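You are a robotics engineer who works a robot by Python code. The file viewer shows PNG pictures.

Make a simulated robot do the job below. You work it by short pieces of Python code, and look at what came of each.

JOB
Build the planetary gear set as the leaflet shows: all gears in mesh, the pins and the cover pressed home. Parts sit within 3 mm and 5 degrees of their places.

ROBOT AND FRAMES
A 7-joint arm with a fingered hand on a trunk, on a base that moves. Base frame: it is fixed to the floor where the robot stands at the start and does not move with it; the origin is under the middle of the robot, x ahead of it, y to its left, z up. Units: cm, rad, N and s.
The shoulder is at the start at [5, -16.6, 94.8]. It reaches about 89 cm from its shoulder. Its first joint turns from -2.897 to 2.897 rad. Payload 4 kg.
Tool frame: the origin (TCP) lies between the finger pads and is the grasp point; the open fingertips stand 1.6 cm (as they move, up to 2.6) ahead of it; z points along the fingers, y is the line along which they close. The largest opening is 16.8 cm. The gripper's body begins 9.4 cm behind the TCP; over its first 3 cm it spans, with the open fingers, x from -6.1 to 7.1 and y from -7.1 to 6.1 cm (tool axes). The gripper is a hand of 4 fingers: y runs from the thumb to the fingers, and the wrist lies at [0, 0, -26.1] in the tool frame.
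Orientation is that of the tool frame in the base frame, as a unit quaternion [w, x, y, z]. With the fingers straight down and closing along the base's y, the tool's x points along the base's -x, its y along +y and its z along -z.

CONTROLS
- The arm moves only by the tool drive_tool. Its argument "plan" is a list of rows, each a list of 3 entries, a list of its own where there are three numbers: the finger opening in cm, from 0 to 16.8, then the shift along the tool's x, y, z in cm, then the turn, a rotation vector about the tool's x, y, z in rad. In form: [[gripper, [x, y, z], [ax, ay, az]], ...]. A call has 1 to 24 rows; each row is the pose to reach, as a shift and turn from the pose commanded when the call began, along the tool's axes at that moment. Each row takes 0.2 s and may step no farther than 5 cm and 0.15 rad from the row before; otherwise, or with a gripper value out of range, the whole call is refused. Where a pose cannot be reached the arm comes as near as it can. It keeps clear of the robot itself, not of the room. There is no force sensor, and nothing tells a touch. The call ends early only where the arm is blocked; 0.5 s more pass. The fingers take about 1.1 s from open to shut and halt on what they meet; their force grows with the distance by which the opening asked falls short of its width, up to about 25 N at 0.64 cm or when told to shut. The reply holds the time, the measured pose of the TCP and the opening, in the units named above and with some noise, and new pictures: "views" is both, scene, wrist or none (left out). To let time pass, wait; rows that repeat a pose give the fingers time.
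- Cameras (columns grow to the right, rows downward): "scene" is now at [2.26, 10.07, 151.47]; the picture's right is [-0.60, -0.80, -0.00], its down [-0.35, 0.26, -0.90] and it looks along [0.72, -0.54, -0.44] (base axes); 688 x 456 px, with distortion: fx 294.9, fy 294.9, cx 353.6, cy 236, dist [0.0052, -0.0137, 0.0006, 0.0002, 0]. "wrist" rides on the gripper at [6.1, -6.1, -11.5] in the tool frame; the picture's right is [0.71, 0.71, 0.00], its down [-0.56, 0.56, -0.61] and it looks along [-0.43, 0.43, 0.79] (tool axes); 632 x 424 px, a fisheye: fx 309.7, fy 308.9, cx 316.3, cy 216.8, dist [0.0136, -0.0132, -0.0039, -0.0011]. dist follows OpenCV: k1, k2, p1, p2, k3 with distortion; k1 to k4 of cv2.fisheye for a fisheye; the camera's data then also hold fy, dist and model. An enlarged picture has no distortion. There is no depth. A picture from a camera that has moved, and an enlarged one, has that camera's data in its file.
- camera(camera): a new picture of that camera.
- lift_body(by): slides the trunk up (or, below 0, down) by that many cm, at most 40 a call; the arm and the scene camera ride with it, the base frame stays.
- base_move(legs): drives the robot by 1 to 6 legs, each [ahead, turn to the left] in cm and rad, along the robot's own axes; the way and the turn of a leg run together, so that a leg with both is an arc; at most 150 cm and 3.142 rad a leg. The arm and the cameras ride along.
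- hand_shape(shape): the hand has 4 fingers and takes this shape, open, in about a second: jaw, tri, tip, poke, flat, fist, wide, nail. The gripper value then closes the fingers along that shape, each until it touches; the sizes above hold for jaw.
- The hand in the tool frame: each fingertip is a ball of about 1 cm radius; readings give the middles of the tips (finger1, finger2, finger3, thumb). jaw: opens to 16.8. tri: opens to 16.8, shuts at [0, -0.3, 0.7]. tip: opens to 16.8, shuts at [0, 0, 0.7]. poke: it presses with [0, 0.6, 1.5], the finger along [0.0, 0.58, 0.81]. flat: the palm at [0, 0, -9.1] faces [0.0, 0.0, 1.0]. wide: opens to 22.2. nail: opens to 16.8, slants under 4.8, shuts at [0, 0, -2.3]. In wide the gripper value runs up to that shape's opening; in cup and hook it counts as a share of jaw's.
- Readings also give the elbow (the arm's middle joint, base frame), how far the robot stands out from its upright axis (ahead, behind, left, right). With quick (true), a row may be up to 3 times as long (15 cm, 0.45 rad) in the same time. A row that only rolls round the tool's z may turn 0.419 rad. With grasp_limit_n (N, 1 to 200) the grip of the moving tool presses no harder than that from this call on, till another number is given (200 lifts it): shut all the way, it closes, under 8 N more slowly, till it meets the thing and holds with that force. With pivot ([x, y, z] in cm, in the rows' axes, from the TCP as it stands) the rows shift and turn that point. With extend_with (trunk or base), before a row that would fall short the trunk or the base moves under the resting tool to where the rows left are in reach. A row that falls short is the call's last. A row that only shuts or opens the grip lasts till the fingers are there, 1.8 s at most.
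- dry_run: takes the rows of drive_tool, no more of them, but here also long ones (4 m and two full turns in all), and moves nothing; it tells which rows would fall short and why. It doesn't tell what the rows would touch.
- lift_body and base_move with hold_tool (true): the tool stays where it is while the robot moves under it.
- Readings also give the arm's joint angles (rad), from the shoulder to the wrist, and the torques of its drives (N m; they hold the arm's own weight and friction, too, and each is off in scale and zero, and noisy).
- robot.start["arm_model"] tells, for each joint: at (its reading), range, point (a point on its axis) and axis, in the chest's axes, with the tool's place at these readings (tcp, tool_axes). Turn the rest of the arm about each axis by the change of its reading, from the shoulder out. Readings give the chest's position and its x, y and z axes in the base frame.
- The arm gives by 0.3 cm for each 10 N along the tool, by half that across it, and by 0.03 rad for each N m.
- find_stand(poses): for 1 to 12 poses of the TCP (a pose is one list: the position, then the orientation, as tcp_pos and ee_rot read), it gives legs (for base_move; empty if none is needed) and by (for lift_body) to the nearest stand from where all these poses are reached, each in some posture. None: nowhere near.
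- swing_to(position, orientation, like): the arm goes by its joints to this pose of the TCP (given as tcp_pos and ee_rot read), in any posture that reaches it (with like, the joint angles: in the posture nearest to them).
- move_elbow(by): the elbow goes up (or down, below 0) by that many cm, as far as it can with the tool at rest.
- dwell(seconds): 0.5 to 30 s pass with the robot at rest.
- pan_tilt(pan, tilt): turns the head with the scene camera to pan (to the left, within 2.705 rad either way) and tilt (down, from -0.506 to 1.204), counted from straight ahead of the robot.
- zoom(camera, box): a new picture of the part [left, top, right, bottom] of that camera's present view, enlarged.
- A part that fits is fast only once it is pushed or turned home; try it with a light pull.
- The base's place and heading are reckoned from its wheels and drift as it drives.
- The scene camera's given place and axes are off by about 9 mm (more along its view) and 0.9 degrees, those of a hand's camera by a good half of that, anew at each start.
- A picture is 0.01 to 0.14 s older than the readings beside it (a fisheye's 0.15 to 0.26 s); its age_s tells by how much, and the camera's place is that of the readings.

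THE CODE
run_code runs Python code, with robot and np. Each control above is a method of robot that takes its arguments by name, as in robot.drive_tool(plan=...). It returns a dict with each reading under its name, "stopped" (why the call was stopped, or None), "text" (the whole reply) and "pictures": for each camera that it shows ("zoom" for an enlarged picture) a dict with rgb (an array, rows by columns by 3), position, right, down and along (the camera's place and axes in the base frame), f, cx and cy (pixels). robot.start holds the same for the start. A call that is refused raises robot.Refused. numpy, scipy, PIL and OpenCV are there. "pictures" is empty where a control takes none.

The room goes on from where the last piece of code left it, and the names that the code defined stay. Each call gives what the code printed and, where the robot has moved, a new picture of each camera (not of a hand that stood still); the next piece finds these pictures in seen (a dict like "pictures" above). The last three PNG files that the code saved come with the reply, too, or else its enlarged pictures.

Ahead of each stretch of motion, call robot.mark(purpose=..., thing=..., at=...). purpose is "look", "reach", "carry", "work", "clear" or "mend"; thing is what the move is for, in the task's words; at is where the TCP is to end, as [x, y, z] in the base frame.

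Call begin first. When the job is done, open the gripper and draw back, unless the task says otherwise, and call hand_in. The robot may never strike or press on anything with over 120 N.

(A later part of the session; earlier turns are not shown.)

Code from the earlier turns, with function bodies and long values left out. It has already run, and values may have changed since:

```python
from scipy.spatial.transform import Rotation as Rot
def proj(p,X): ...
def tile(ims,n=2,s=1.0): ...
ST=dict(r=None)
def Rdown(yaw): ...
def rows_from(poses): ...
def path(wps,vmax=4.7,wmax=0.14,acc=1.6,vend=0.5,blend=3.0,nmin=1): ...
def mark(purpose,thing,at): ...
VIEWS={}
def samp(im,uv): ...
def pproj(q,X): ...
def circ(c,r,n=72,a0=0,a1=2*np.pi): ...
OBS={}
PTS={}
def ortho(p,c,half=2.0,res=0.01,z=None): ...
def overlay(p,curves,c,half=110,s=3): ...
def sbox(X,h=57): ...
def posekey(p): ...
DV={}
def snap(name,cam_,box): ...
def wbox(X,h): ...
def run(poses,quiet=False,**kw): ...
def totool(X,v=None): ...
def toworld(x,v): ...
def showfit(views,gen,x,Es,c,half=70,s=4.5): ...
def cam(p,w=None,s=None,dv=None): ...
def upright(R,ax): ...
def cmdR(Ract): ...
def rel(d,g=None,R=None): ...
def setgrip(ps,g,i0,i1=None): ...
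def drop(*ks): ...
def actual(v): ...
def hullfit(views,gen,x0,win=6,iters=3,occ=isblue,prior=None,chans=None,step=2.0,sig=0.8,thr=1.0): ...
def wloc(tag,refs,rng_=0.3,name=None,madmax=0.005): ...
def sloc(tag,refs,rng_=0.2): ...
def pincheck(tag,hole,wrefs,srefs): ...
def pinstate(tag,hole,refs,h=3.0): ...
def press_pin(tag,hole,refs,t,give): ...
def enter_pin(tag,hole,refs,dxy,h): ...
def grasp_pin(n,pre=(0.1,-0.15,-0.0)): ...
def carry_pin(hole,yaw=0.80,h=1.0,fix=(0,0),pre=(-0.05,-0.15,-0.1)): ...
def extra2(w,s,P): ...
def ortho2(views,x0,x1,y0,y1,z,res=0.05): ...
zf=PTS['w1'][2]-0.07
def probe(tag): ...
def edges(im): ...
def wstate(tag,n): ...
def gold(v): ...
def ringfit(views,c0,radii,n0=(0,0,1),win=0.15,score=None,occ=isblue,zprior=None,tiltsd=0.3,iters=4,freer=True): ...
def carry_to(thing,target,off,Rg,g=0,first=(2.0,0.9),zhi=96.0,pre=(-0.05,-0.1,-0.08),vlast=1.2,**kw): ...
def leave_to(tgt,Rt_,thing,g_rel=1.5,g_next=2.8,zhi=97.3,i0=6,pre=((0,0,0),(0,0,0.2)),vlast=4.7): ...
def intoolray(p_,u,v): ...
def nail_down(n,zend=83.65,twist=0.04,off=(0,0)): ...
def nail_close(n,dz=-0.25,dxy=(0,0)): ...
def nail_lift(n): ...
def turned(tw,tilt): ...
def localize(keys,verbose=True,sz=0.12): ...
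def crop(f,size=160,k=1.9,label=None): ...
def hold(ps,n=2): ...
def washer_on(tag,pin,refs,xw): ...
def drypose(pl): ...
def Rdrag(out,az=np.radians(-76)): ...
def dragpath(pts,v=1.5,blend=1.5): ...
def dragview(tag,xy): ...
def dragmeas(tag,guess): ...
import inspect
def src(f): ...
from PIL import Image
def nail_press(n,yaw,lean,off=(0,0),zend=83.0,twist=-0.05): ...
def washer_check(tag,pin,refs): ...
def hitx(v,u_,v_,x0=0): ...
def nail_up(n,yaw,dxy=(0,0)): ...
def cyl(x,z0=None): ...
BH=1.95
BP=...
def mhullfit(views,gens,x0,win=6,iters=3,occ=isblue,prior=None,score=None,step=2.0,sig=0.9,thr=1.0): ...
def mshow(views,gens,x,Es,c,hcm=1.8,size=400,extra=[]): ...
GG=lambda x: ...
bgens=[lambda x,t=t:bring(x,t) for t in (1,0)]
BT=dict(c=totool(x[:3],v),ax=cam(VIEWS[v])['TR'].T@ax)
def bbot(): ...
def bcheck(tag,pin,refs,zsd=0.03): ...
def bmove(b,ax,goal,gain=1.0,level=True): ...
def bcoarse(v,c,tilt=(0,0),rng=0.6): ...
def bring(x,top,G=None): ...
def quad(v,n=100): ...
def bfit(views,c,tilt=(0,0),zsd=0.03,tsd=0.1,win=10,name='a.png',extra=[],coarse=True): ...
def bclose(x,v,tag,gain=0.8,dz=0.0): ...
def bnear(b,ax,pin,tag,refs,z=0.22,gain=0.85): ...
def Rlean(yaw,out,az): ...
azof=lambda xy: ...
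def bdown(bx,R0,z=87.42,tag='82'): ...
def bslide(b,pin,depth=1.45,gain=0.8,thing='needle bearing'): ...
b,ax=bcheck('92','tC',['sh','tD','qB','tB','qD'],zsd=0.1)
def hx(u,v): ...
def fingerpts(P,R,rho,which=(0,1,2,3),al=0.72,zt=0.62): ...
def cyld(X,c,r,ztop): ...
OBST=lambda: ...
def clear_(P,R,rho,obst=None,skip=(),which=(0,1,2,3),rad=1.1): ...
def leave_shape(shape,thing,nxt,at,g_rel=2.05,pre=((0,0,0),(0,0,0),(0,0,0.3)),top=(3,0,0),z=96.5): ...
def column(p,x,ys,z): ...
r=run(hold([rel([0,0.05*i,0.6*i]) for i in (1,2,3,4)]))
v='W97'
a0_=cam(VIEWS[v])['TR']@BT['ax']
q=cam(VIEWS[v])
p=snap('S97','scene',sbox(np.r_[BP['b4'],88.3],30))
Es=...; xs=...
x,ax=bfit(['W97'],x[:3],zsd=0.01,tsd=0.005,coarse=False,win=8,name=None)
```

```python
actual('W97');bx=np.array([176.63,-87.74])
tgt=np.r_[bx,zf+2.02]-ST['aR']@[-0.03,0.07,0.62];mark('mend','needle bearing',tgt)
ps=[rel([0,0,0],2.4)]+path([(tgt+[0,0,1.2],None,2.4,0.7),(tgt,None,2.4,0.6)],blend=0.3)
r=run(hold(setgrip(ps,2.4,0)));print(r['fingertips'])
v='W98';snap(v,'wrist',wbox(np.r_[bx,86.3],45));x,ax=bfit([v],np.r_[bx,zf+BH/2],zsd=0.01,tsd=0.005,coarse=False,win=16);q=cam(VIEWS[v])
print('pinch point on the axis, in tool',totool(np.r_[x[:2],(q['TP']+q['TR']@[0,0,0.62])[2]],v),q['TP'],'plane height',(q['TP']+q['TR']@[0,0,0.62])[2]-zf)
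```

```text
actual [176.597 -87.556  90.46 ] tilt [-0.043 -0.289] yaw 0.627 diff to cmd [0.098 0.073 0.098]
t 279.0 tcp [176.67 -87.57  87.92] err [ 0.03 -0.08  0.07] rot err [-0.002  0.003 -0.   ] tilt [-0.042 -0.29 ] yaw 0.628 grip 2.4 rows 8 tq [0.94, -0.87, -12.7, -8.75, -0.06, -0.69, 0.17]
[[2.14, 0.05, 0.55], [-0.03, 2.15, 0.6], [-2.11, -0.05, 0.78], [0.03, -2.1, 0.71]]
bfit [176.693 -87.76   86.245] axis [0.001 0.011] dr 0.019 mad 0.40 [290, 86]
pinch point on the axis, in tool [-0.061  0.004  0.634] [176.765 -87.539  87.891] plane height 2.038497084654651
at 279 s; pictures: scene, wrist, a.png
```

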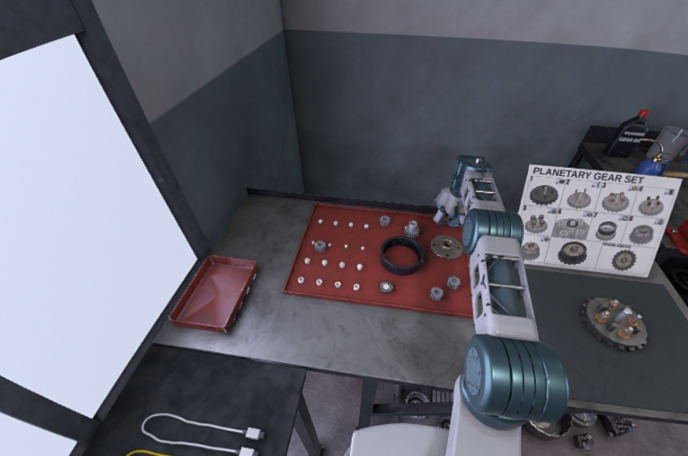

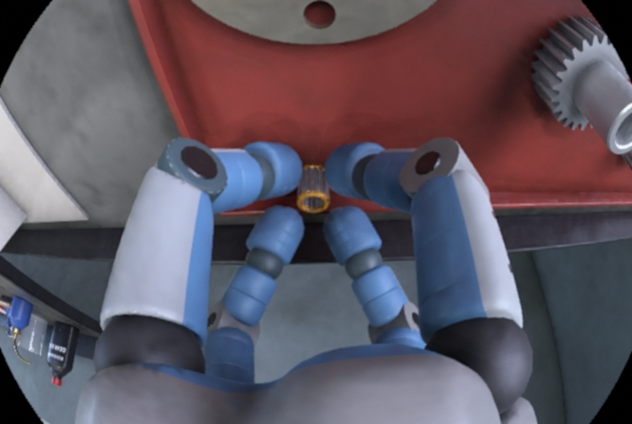

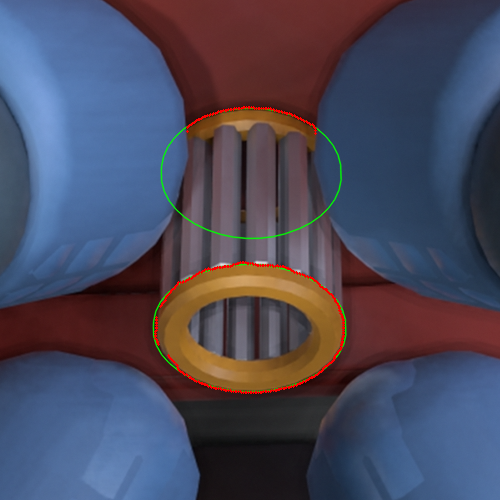

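```python
r=run([rel([0,0.05,-0.05],0),rel([0,0.05,-0.05],0)],grasp_limit_n=4);print(r['fingertips'])
v='W99';snap(v,'wrist',[270,140,360,230]);x,ax=bfit([v],x[:3],zsd=0.02,tsd=0.1,coarse=False,win=12,name='c.png');q=cam(VIEWS[v]);BT['c']=totool(x[:3],v);BT['ax']=q['TR'].T@ax;print(BT)
assert r['grip_width']>0.9
e=np.array([0.134,0.991,0]);mark('mend','needle bearing',ST['cp']+3*e)
r=run(hold([rel(e*s) for s in (0.25,0.7,1.3,1.9,2.5,2.85,3.0)]));print(r['fingertips'])
v='W100';snap(v,'wrist',[270,140,360,230]);a0_=cam(VIEWS[v])['TR']@BT['ax']
x,ax=bfit([v],toworld(BT['c'],v),(-a0_[1],a0_[0]),zsd=0.03,tsd=0.1,coarse=False);q=cam(VIEWS[v]);print(totool(x[:3],v),q['TR'].T@ax,q['TP'])
p=snap('S100','scene',sbox(x[:3]+[0,0,1],30));Image.fromarray(p['rgb']).save('b.png')
```

```text
t 280.2 tcp [176.71 -87.53  87.82] err [ 0.07 -0.09  0.02] rot err [-0.002  0.003 -0.   ] tilt [-0.042 -0.29 ] yaw 0.628 grip 1.4 rows 2 tq [0.09, -0.49, -12.08, -8.9, 0.0, -0.37, 0.13]
[[1.59, 0.04, 0.62], [-0.04, 1.66, 0.58], [-1.44, -0.02, 0.65], [-0.02, -1.5, 0.61]]
bfit [176.682 -87.706  86.263] axis [ 0.028 -0.121] dr 0.005 mad 0.64 [141, 34]
{'c': array([ 0.2  , -0.162,  1.494]), 'ax': array([-0.254,  0.313, -0.915])}
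t 282.1 tcp [177.11 -84.58  87.84] err [ 0.07 -0.11  0.04] rot err [-0.002  0.003 -0.002] tilt [-0.042 -0.29 ] yaw 0.626 grip 1.37 rows 9 tq [0.04, -0.17, -11.26, -8.49, -0.07, -0.18, 0.12]
[[1.59, 0.04, 0.62], [-0.04, 1.66, 0.58], [-1.44, -0.02, 0.65], [-0.02, -1.5, 0.61]]
bfit [177.083 -84.75   86.272] axis [ 0.017 -0.119] dr 0.011 mad 0.41 [146, 31]
[ 0.208 -0.108  1.497] [-0.263  0.306 -0.915] [177.049 -84.517  87.769]
at 282 s; pictures: scene, wrist, c.png, a.png, b.png
```

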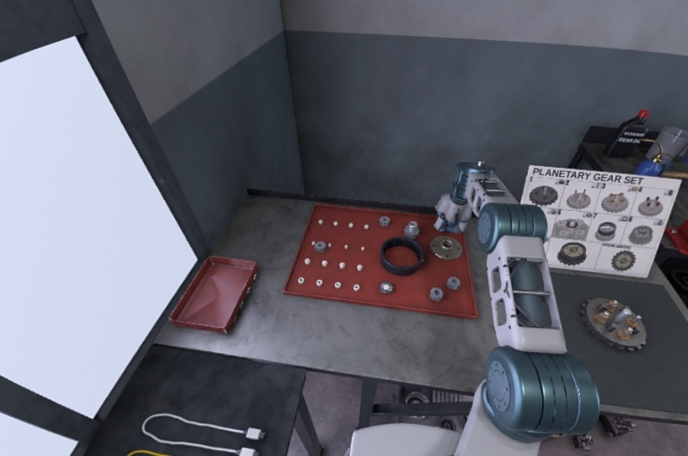

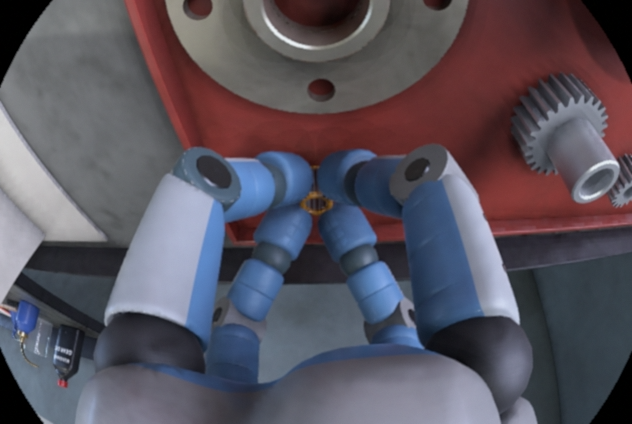

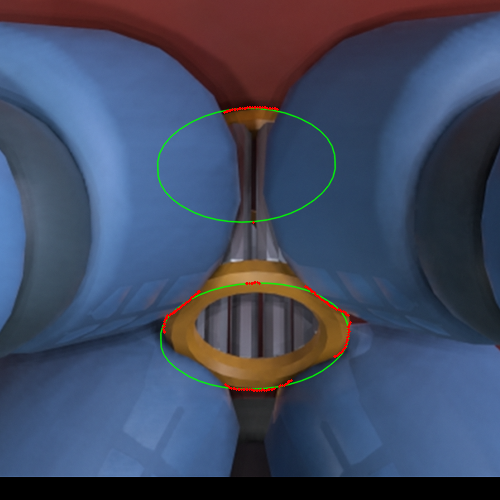

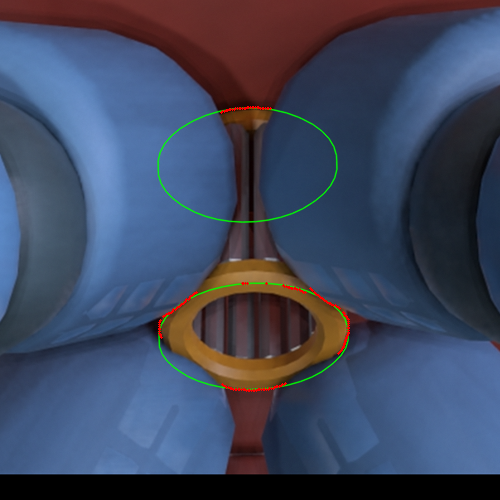

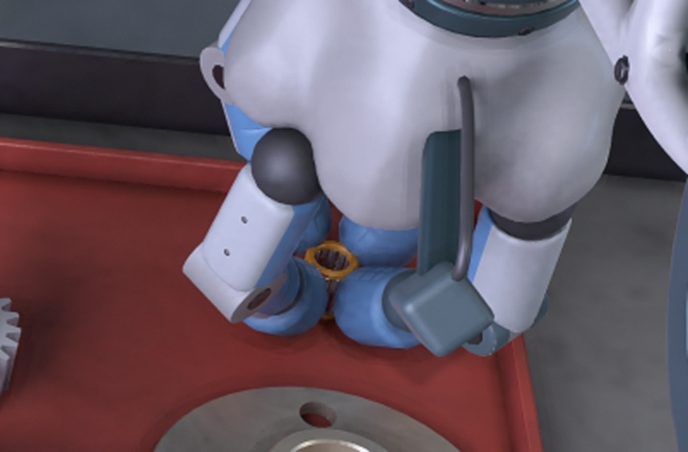

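```python
actual('W100');bx=np.array([177.08,-84.77]);az=azof(bx);R5=Rlean(az+0.75*np.pi,0.155,az)
tgt=np.r_[bx,zf+1.63]-R5@[-0.03,0.07,0.62];mark('mend','needle bearing',tgt)
ps=[rel([0,0,0],2.5)]*2+[(p_,R_,2.5) for p_,R_,g_ in path([(tgt,cmdR(R5),2.5,0.7)],nmin=3)]
print(robot.dry_run(plan=rows_from(ps))['text'])
r=run(hold(ps));print(r['fingertips'])
v='W101';snap(v,'wrist',wbox(np.r_[bx,86.3],45));x,ax=bfit([v],np.r_[bx,zf+BH/2],zsd=0.01,tsd=0.005,coarse=True,win=10);q=cam(VIEWS[v])
print('pinch point on the axis, in tool',totool(np.r_[x[:2],(q['TP']+q['TR']@[0,0,0.62])[2]],v),q['TP'],'plane height',(q['TP']+q['TR']@[0,0,0.62])[2]-zf)
```

```text
actual [177.049 -84.517  87.769] tilt [-0.043 -0.29 ] yaw 0.626 diff to cmd [ 0.009 -0.051 -0.034]
every row is in reach
fingertips at the last pose, as now bent (base frame): [[178.4, -83.8, 86.8], [178.2, -86.1, 87.1], [175.9, -85.7, 87.0], [176.2, -83.6, 86.8]]
t 285.1 tcp [176.99 -84.73  87.5 ] err [-0.08 -0.13  0.01] rot err [-0.004  0.005 -0.003] tilt [-0.022 -0.155] yaw 0.643 grip 2.51 rows 11 tq [0.67, -1.46, -12.77, -8.67, 0.11, -0.46, 0.12]
[[2.26, 0.05, 0.52], [-0.01, 2.19, 0.74], [-2.24, 0.02, 0.66], [-0.02, -2.26, 0.69]]
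bfit [177.01  -84.692  86.243] axis [0.001 0.009] dr 0.012 mad 0.32 [317, 116]
pinch point on the axis, in tool [ 0.077 -0.016  0.61 ] [176.972 -84.656  87.473] plane height 1.600246634634999
at 285 s; pictures: scene, wrist, a.png
```

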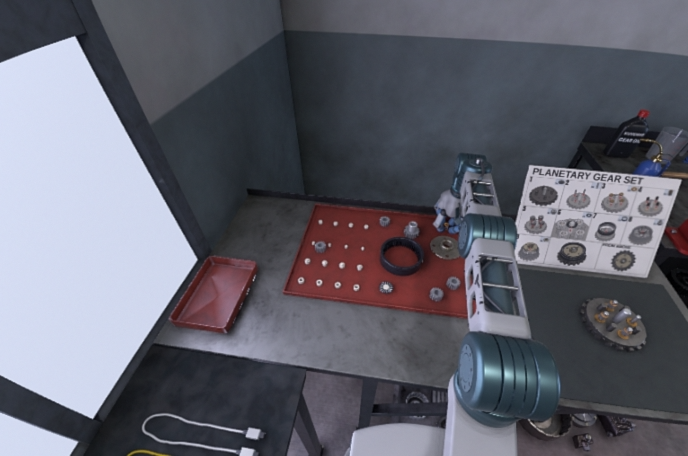

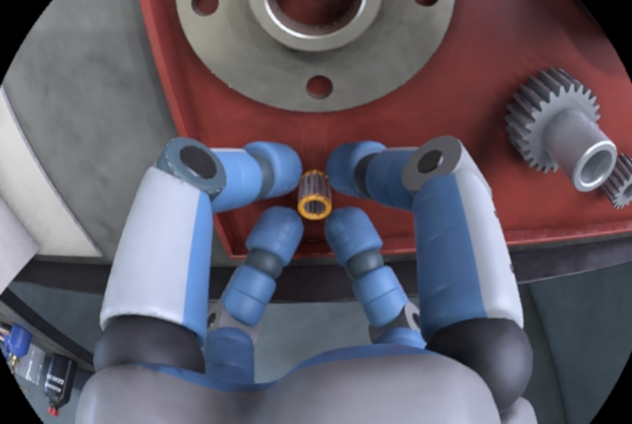

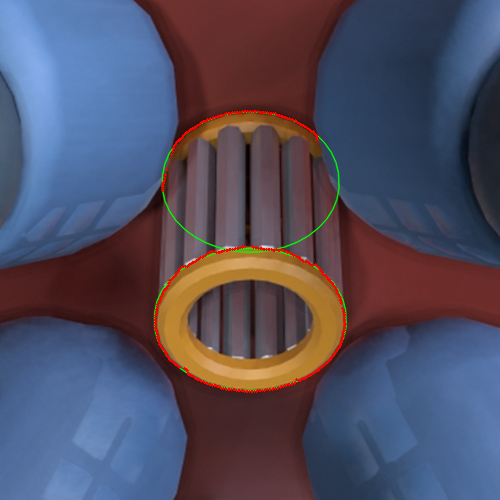

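```python
mark('mend','needle bearing',ST['cp']+[0,0.05,-0.1])
r=run([rel([0,0.05,-0.1],0),rel([0,0.05,-0.1],0)],grasp_limit_n=6);print(r['fingertips'])
v='W102';snap(v,'wrist',[270,150,360,240]);x,ax=bfit([v],x[:3]+[0,-0.05,0],zsd=0.02,tsd=0.1,coarse=False,win=10,name='c.png');q=cam(VIEWS[v]);BT['c']=totool(x[:3],v);BT['ax']=q['TR'].T@ax;print(BT)
mark('carry','needle bearing',ST['cp']+[0,0.3,2.4])
r=run(hold([rel([0,0.05*i,0.6*i]) for i in (1,2,3,4)]));print(r['fingertips'])
v='W103';snap(v,'wrist',[270,150,360,240]);a0_=cam(VIEWS[v])['TR']@BT['ax']
x,ax=bfit([v],toworld(BT['c'],v),(-a0_[1],a0_[0]),zsd=0.03,tsd=0.1,coarse=False);q=cam(VIEWS[v]);print(totool(x[:3],v),q['TR'].T@ax,q['TP'])
p=snap('S103','scene',sbox(x[:3],30));Image.fromarray(p['rgb']).save('b.png')
```

```text
t 286.0 tcp [177.12 -84.62  87.42] err [ 0.05 -0.07  0.03] rot err [-0.004  0.005 -0.003] tilt [-0.022 -0.155] yaw 0.643 grip 1.17 rows 2 tq [0.8, -0.29, -12.27, -8.8, -0.07, -0.33, 0.19]
[[1.74, 0.05, 0.69], [-0.01, 1.61, 0.75], [-1.5, 0.0, 0.64], [-0.03, -1.57, 0.71]]
bfit [177.193 -84.651  86.244] axis [0.006 0.048] dr -0.005 mad 0.30 [202, 37]
{'c': array([0.132, 0.002, 1.197]), 'ax': array([-0.077,  0.075, -0.994])}
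t 287.6 tcp [177.19 -84.3   89.9 ] err [0.12 0.05 0.11] rot err [-0.004  0.005 -0.003] tilt [-0.022 -0.155] yaw 0.643 grip 1.26 rows 6 tq [0.24, -0.18, -12.48, -9.37, 0.16, -0.25, 0.09]
[[1.59, 0.02, 0.6], [-0.01, 1.61, 0.75], [-1.46, 0.01, 0.62], [0.03, -1.48, 0.68]]
bfit [177.215 -84.354  88.644] axis [0.006 0.05 ] dr -0.005 mad 0.39 [161, 49]
[ 0.15  -0.012  1.181] [-0.076  0.074 -0.994] [177.129 -84.27   89.829]
at 288 s; pictures: scene, wrist, c.png, a.png, b.png
```

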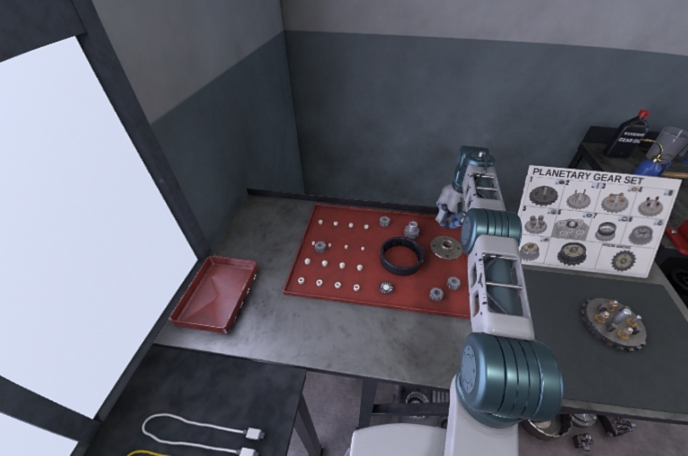

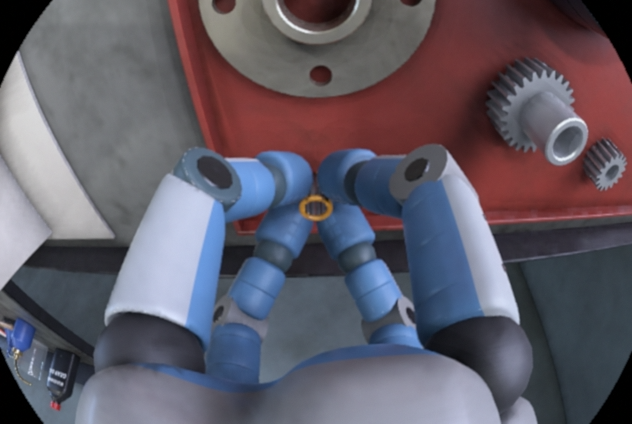

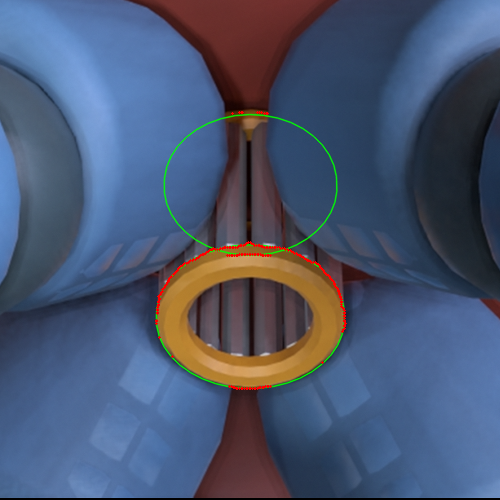

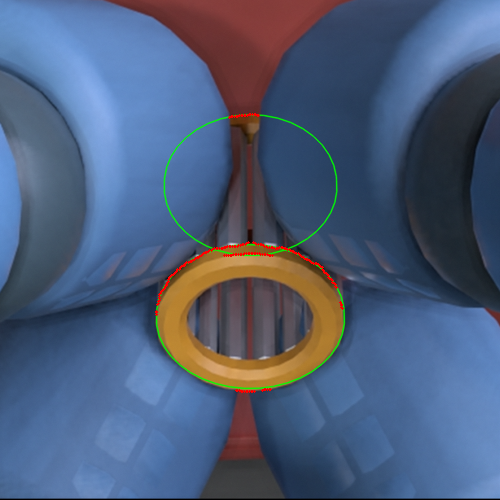

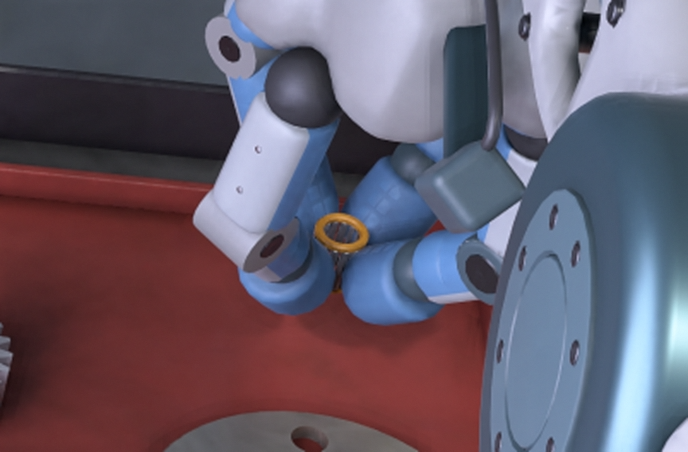

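```python
s_=inspect.getsource(mhullfit)
s_=s_.replace("thr=1.0):","thr=1.0,keep=None):").replace("                if ok.sum()>3:","                if keep is not None: ok&=keep(q,gi,x,P,N)\n                if ok.sum()>3:")
exec(s_)
def bkeep(q,gi,x,P,N):
    if gi==0: return np.ones(len(P),bool)
    d=proj(q,bring(x,0).mean(0))[0]-proj(q,bring(x,1).mean(0))[0];return N@d/np.linalg.norm(d)>-0.1
def bfit(views,c,tilt=(0,0),zsd=0.03,tsd=0.1,win=10,name='a.png',extra=[],coarse=True):
    c=np.array(c,float)
    if coarse: c=bcoarse(views[0],c,tilt)
    x,Es,so=mhullfit(views,bgens,np.r_[c,tilt,0],win=win,iters=4,keep=bkeep,prior=lambda x:quad([(x[2]-c[2])/zsd,(x[3]-tilt[0])/tsd,(x[4]-tilt[1])/tsd,x[5]/0.02]))
    if name: Image.fromarray(mshow(views,bgens,x,Es,x[:3],size=500,hcm=2.2,extra=extra)).save(name)
    ax=Rot.from_rotvec([x[3],x[4],0]).as_matrix()[:,2];print('bfit',x[:3].round(3),'axis',ax[:2].round(3),'dr %.3f'%x[5],'mad %.2f'%np.median(abs(so.fun[:-400])),[len(e[2]) for e in Es]);return x,ax
x,ax=bfit(['W102'],[177.19,-84.67,86.235],zsd=0.02,coarse=False,name='b.png');print(totool(x[:3],'W102'))
c_=toworld(totool(x[:3],'W102'),'W103');x,ax=bfit(['W103'],c_,zsd=0.02,coarse=False);q=cam(VIEWS['W103']);BT['c']=totool(x[:3],'W103');BT['ax']=q['TR'].T@ax;print(BT)
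Rg=upright(Rdown(np.radians(37)),-BT['ax']);P_=PTS['tD']+[0,0,-1.2]-Rg@bbot();print(Rg[:,2],clear_(P_,Rg,1.55,skip=['tD']),clear_(P_,Rg,1.95,skip=['tD']))
```

```text
bfit [177.201 -84.594  86.252] axis [0.001 0.012] dr -0.003 mad 0.41 [200, 28]
[ 0.172 -0.037  1.18 ]
bfit [177.212 -84.356  88.645] axis [0.01  0.051] dr -0.006 mad 0.30 [155, 19]
{'c': array([ 0.146, -0.013,  1.181]), 'ax': array([-0.073,  0.075, -0.995])}
[-0.013 -0.104 -0.995] {'qC': 0.5, 'qD': 0.52, 'sh': 0.78} {'qD': 0.32, 'qC': 0.35, 'sh': 0.75}
at 288 s; pictures: b.png, a.png
```

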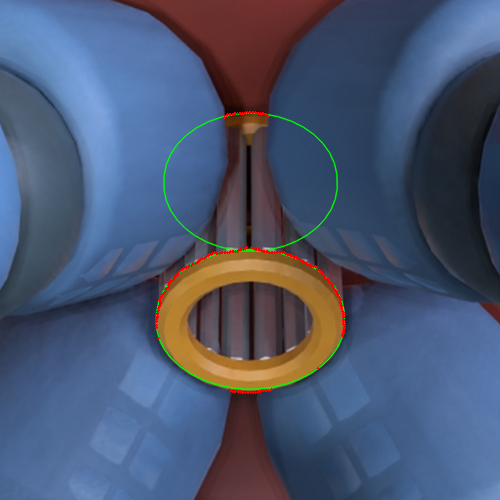

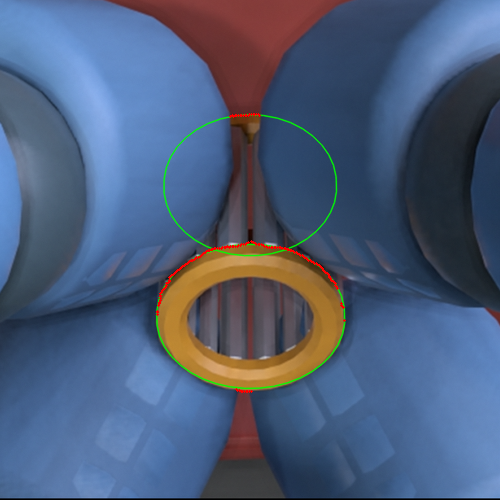

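```python
def carry_via(thing,target,off,Rg,via=(),g=0,first=(1.5,1.5),zhi=95.7,pre=(0.0,0.08,-0.05),vlast=1.2,Rvia=None,**kw):
    tgt=np.array(target)-Rg@off+pre;mark('carry',thing,tgt);p0=ST['cp'].copy()
    w=[(p0+[0,0,first[0]],None,g,first[1]),(np.r_[p0[:2]+0.1*(np.array(via[0])-p0[:2] if via else 0),zhi-1.5],None,g)]
    w+=[(np.r_[v_,zhi],Rvia if Rvia is not None else Rg,g) for v_ in via]+[(np.r_[tgt[:2],max(zhi,tgt[2]+3)],Rg,g),(tgt+[0,0,1.2],Rg,g),(tgt,Rg,g,vlast)]
    return run(hold(path(w,blend=6 if via else 3)),**kw)
r=carry_via('needle bearing',PTS['tD']+[0,0,0.55],bbot(),Rg,via=[(171,-62)]);print(r['fingertips'])
def bcheck(tag,pin,refs,zsd=0.02,coarse=True):
    wloc(tag,refs,rng_=0.5,name='b.png',madmax=0.009);v0='W'+tag+'_'+refs[0];v='W'+tag;snap(v,'wrist',wbox(toworld(BT['c'],v0),55));actual(v)
    a0_=cam(VIEWS[v])['TR']@BT['ax'];pt=PTS[pin]
    x,ax=bfit([v],toworld(BT['c'],v),(-a0_[1],a0_[0]),zsd=zsd,extra=[circ(pt,0.38)],coarse=coarse)
    BT['c']=totool(x[:3],v);BT['ax']=cam(VIEWS[v])['TR'].T@ax;b=x[:3]-ax*BH/2
    print('in tool',BT['c'].round(3),BT['ax'].round(3),'bottom rel pin',(b-pt).round(3));return b,ax
b,ax=bcheck('104','tD',['tA','qD','sh','qB','tC','qC'],coarse=False)
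p=snap('S104','scene',sbox(b+[0,0,0.5],40));Image.fromarray(p['rgb']).save('c.png')
```

```text
t 291.6 tcp [133.87 -50.17  92.79] err [-0.11 -0.02 -0.11] rot err [-0.002  0.     0.   ] tilt [-0.013 -0.105] yaw 0.643 grip 1.11 rows 20 tq [1.03, -1.04, -11.22, -8.47, 0.02, -0.3, 0.12]
[[1.59, 0.02, 0.6], [-0.01, 1.61, 0.75], [-1.46, 0.01, 0.62], [-0.03, -1.42, 0.61]]
Traceback (most recent call last):
  File "code172", line 13, in <module>
    b,ax=bcheck('104','tD',['tA','qD','sh','qB','tC','qC'],coarse=False)
         ~~~~~~^^^^^^^^^^^^^^^^^^^^^^^^^^^^^^^^^^^^^^^^^^^^^^^^^^^^^^^^^
  File "code172", line 8, in bcheck
    wloc(tag,refs,rng_=0.5,name='b.png',madmax=0.009);v0='W'+tag+'_'+refs[0];v='W'+tag;snap(v,'wrist',wbox(toworld(BT['c'],v0),55));actual(v)
    ~~~~^^^^^^^^^^^^^^^^^^^^^^^^^^^^^^^^^^^^^^^^^^^^^
  File "code56", line 14, in wloc
    if e.max()>3.5 and len(good)>2: good=[a for a,x_ in zip(good,e) if x_<3.5];so=localize(good,False)
                                                                                  ~~~~~~~~^^^^^^^^^^^^
  File "code98", line 4, in localize
    p0=OBS[keys[0]]['p'];w_=p0['cam']=='wrist';sdv=np.array([0.09,0.09,sz]+[0.001]*3 if w_ else [0.03]*3+[0.0006]*3)
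           ~~~~^^^
IndexError: list index out of range
at 292 s; pictures: scene, wrist, 889_zoom.png, 890_zoom.png, 891_zoom.png
```

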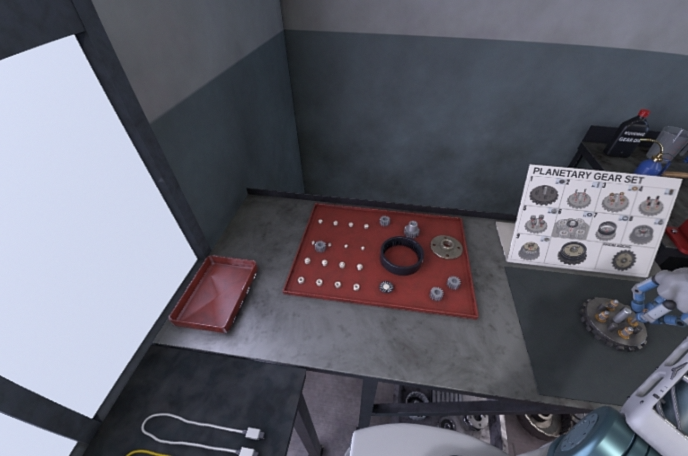

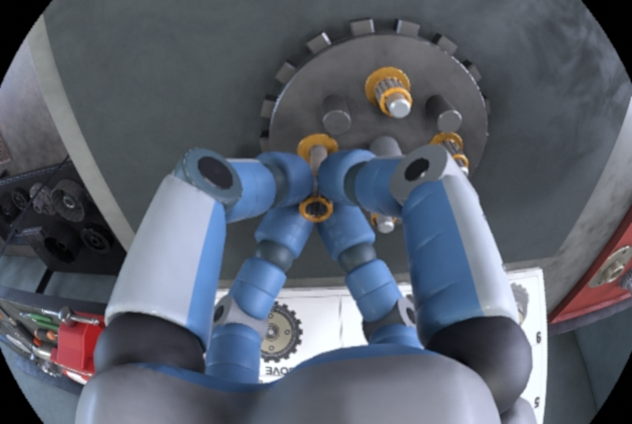

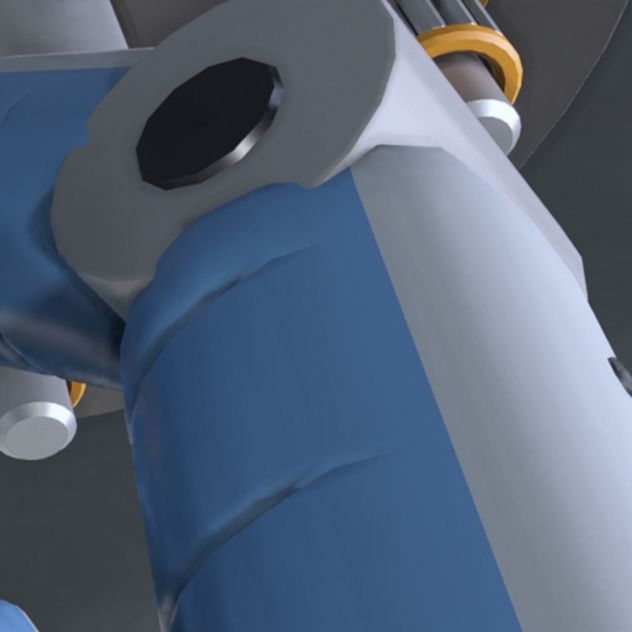

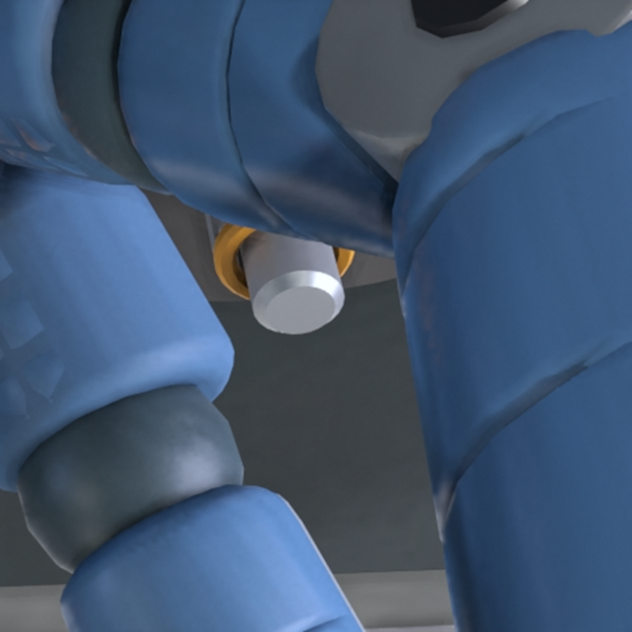

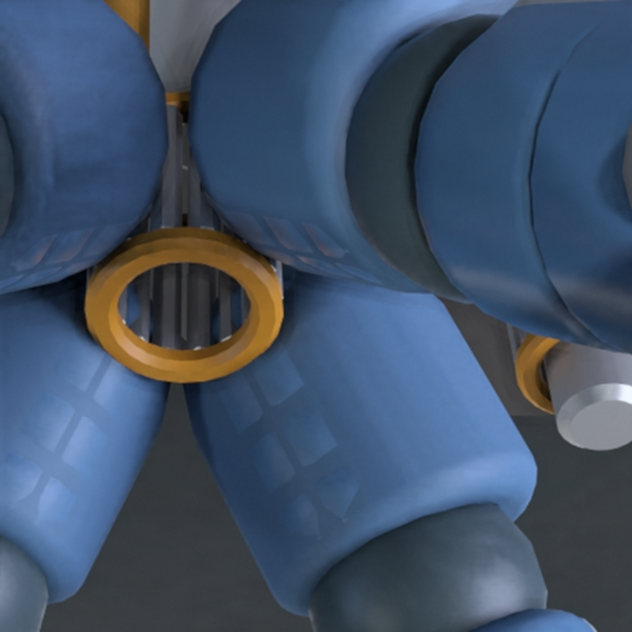

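```python
DV.pop(posekey(VIEWS['W104_tA']),None);drop(*[k for k in OBS if k[1].startswith('W104')])
b,ax=bcheck('104','tD',['tA','qD','qA','tC'],coarse=False)
sloc('104',['tA','tB','tC','sh','qA','qB'])
p=snap('S104','scene',sbox(b+[0,0,0.5],40));Image.fromarray(overlay(p,[circ(b,0.79),circ(b+ax*BH,0.79),circ(PTS['tD'],0.38)],b,200,1.8)).save('c.png')
```

```text
wloc ['tA', 'qD', 'qA', 'tC'] [-0.027  0.058  0.127] [-0. -0.  0.] res [-0.5  1.1 -0.5 -1.2  0.  -0.3  1.2  0.4]
actual [133.815 -50.022  92.933] tilt [-0.013 -0.105] yaw 0.644 diff to cmd [-0.162  0.13   0.029]
bfit [133.892 -50.134  91.751] axis [0.015 0.011] dr 0.010 mad 0.32 [225, 11]
in tool [0.082 0.046 1.187] [-0.056  0.076 -0.996] bottom rel pin [-0.193  0.112  0.533]
sloc ['tA', 'tB', 'tC', 'sh', 'qA', 'qB'] res [ 0.6  0.5 -0.5  0.4 -0.5  1.5  1.9 -0.5 -0.6  0.1 -0.5 -3.5]
at 292 s; pictures: b.png, a.png, c.png
```

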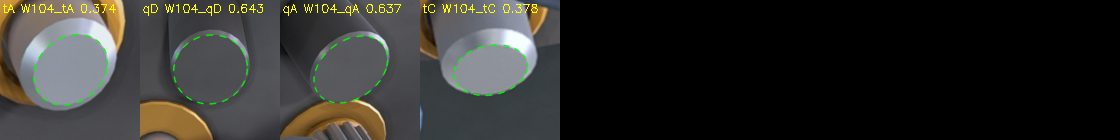

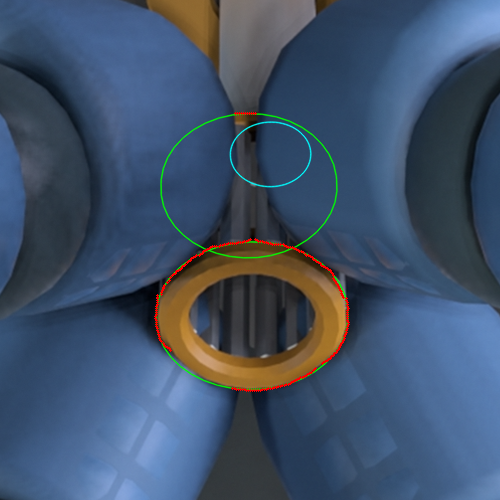

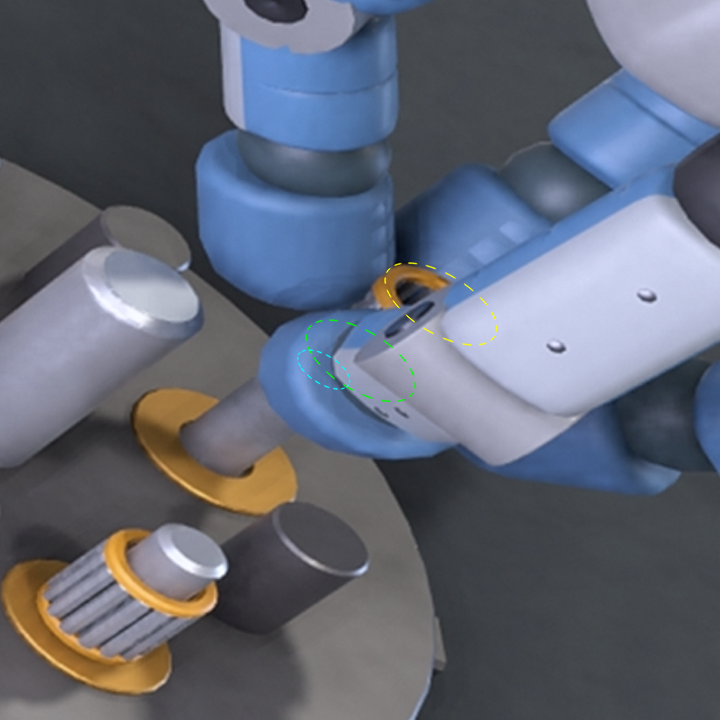

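```python
p_,R_=bmove(b,ax*[0.6,0.6,1],PTS['tD']+[0,0,0.25],0.75);mark('carry','needle bearing',p_)
r=run(hold([((ST['cp']+p_)/2,R_,0),(p_,R_,0)]))
b,ax=bcheck('105','tD',['tA','qD','qA','tC'],coarse=False)
```

```text
t 292.7 tcp [134.08 -50.32  92.66] err [ 0.14 -0.2   0.01] rot err [-0.001 -0.001  0.003] tilt [-0.003 -0.098] yaw 0.646 grip 1.11 rows 4 tq [-0.01, -0.07, -10.89, -9.0, -0.26, -0.08, 0.14]
wloc ['tA', 'qD', 'qA', 'tC'] [0.008 0.044 0.039] [ 0. -0.  0.] res [-0.   1.2 -0.4 -0.9 -0.  -0.4  0.5  0.2]
actual [134.145 -50.175  92.593] tilt [-0.004 -0.097] yaw 0.646 diff to cmd [ 0.205 -0.056 -0.057]
bfit [134.232 -50.275  91.412] axis [0.005 0.006] dr 0.008 mad 0.34 [226, 11]
in tool [0.083 0.043 1.185] [-0.054  0.074 -0.996] bottom rel pin [ 0.156 -0.025  0.194]
at 293 s; pictures: scene, wrist, b.png, a.png
```

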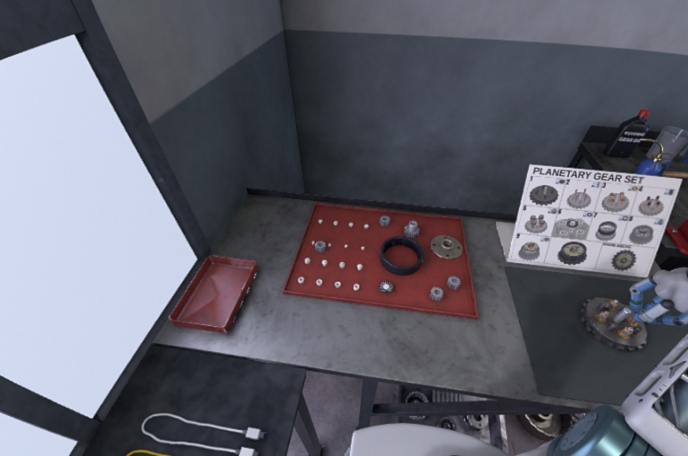

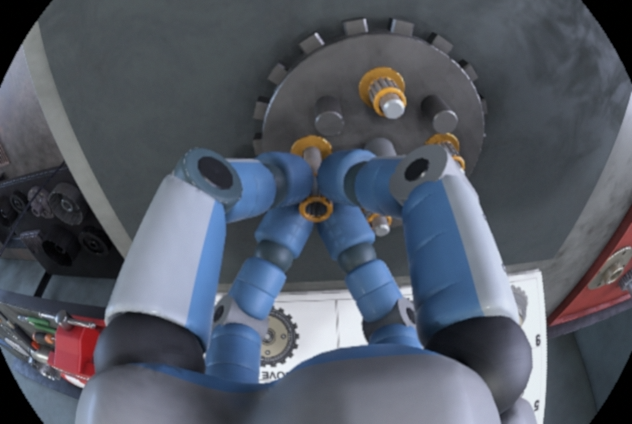

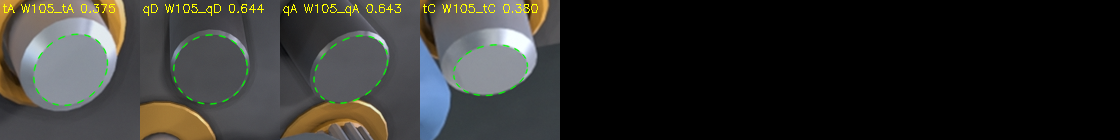

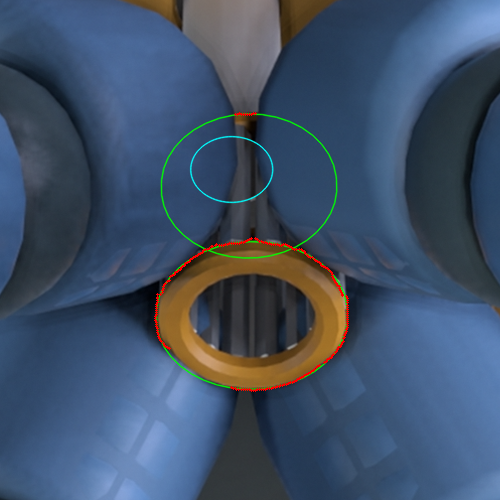

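```python
r=bslide(b,'tD',1.25,gain=0.75)
b,ax=bcheck('106','tD',['tA','qD','qA'],zsd=0.1,coarse=False);print(r['fingertips'])
```

```text
t 294.1 tcp [134.08 -50.24  91.29] err [ 0.05 -0.08  0.14] rot err [-0.001  0.001  0.001] tilt [-0.005 -0.099] yaw 0.644 grip 1.12 rows 6 tq [0.23, -1.81, -10.85, -7.62, -0.36, 0.36, 0.09]
wloc ['tA', 'qD', 'qA'] [-0.008 -0.014  0.132] [ 0. -0.  0.] res [-0.6  0.7  0.  -0.3  0.6 -0.3]
actual [134.024 -50.154  91.408] tilt [-0.006 -0.098] yaw 0.644 diff to cmd [-0.004  0.002  0.259]
bfit [134.114 -50.219  90.277] axis [0.022 0.015] dr 0.005 mad 0.28 [221, 11]
in tool [0.105 0.021 1.132] [-0.037  0.076 -0.996] bottom rel pin [ 0.021  0.023 -0.941]
[[1.59, 0.02, 0.6], [-0.01, 1.61, 0.75], [-1.46, 0.01, 0.62], [-0.03, -1.42, 0.61]]
at 294 s; pictures: scene, wrist, b.png, a.png
```

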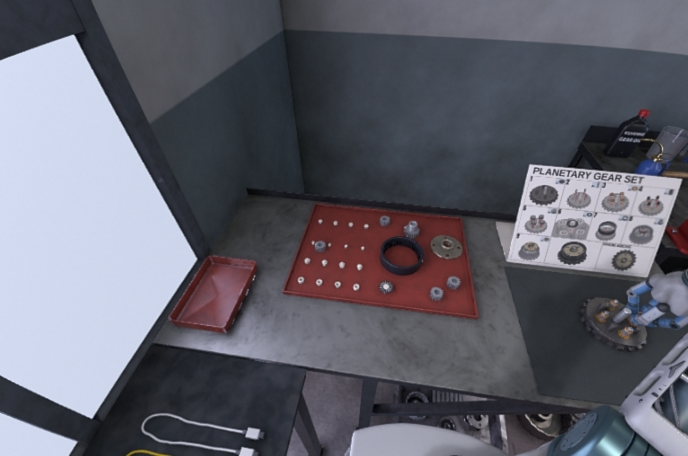

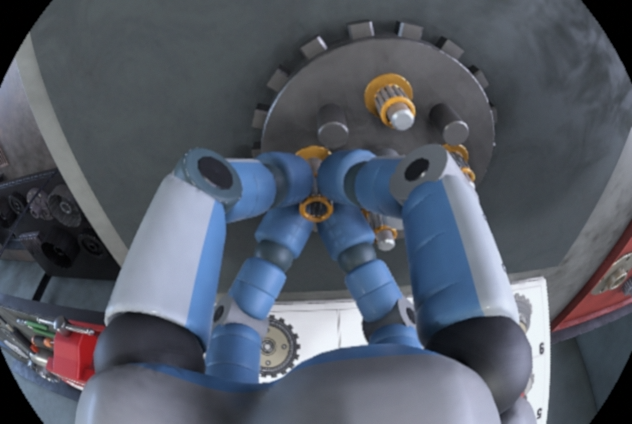

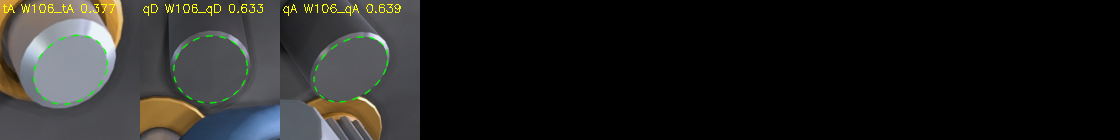

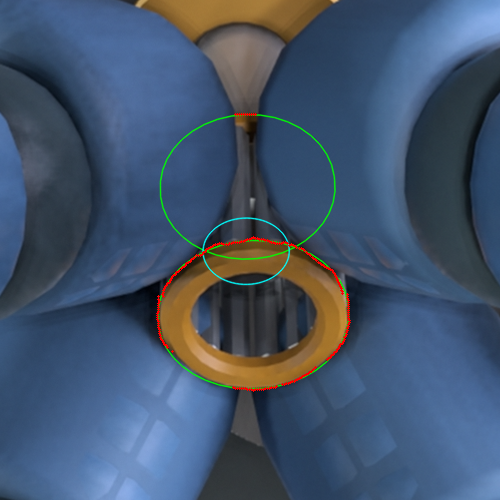

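```python
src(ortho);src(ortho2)
def orth(v,c,half,n=600):
    p=VIEWS[v];t=np.linspace(-half,half,n);X,Y=np.meshgrid(t,-t);P=np.stack([X+c[0],Y+c[1],np.full_like(X,c[2])],-1)
    return np.clip(samp(p['rgb'].astype(np.float32),pproj(cam(p),P)),0,255).astype(np.uint8)
sloc('106',['o1','o2','o3','o4','g1','g2'],rng_=0.3)
GP={'g1':PTS['g1'].copy(),'g2':PTS['g2'].copy(),'g3':np.array([219.8,-71.6,87.21]),'g4':np.array([198.6,-85.6,87.21])}
for n in GP: snap('S106'+n,'scene',sbox(GP[n],57))
Image.fromarray(tile([orth('W81g3',GP['g3'],2.4),orth('W87g4',GP['g4'],2.4)],2)).save('a.png')
Image.fromarray(tile([orth('S106'+n,GP[n],2.4,400) for n in GP],4)).save('b.png')
Image.fromarray(VIEWS['W81g3']['rgb']).save('c.png')
```

```text
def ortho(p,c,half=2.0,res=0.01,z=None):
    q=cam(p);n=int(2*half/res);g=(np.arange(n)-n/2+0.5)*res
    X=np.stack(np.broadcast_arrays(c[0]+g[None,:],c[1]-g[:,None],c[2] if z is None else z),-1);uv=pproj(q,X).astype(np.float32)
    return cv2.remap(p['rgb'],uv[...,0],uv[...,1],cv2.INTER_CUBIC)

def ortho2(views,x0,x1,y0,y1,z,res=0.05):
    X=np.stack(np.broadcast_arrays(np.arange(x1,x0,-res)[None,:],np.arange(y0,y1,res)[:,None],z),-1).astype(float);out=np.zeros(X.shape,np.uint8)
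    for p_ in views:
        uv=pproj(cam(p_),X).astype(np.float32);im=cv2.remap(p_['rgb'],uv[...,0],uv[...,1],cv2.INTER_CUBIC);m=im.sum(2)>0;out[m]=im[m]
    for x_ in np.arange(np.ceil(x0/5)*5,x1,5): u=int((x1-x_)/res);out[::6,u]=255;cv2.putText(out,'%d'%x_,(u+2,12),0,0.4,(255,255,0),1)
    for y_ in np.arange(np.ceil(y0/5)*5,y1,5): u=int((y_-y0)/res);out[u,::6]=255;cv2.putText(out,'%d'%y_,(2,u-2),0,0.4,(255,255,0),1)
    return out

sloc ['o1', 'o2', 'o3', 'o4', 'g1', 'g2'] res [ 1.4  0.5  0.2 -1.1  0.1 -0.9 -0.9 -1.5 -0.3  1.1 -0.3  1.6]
at 294 s; pictures: a.png, b.png, c.png
```

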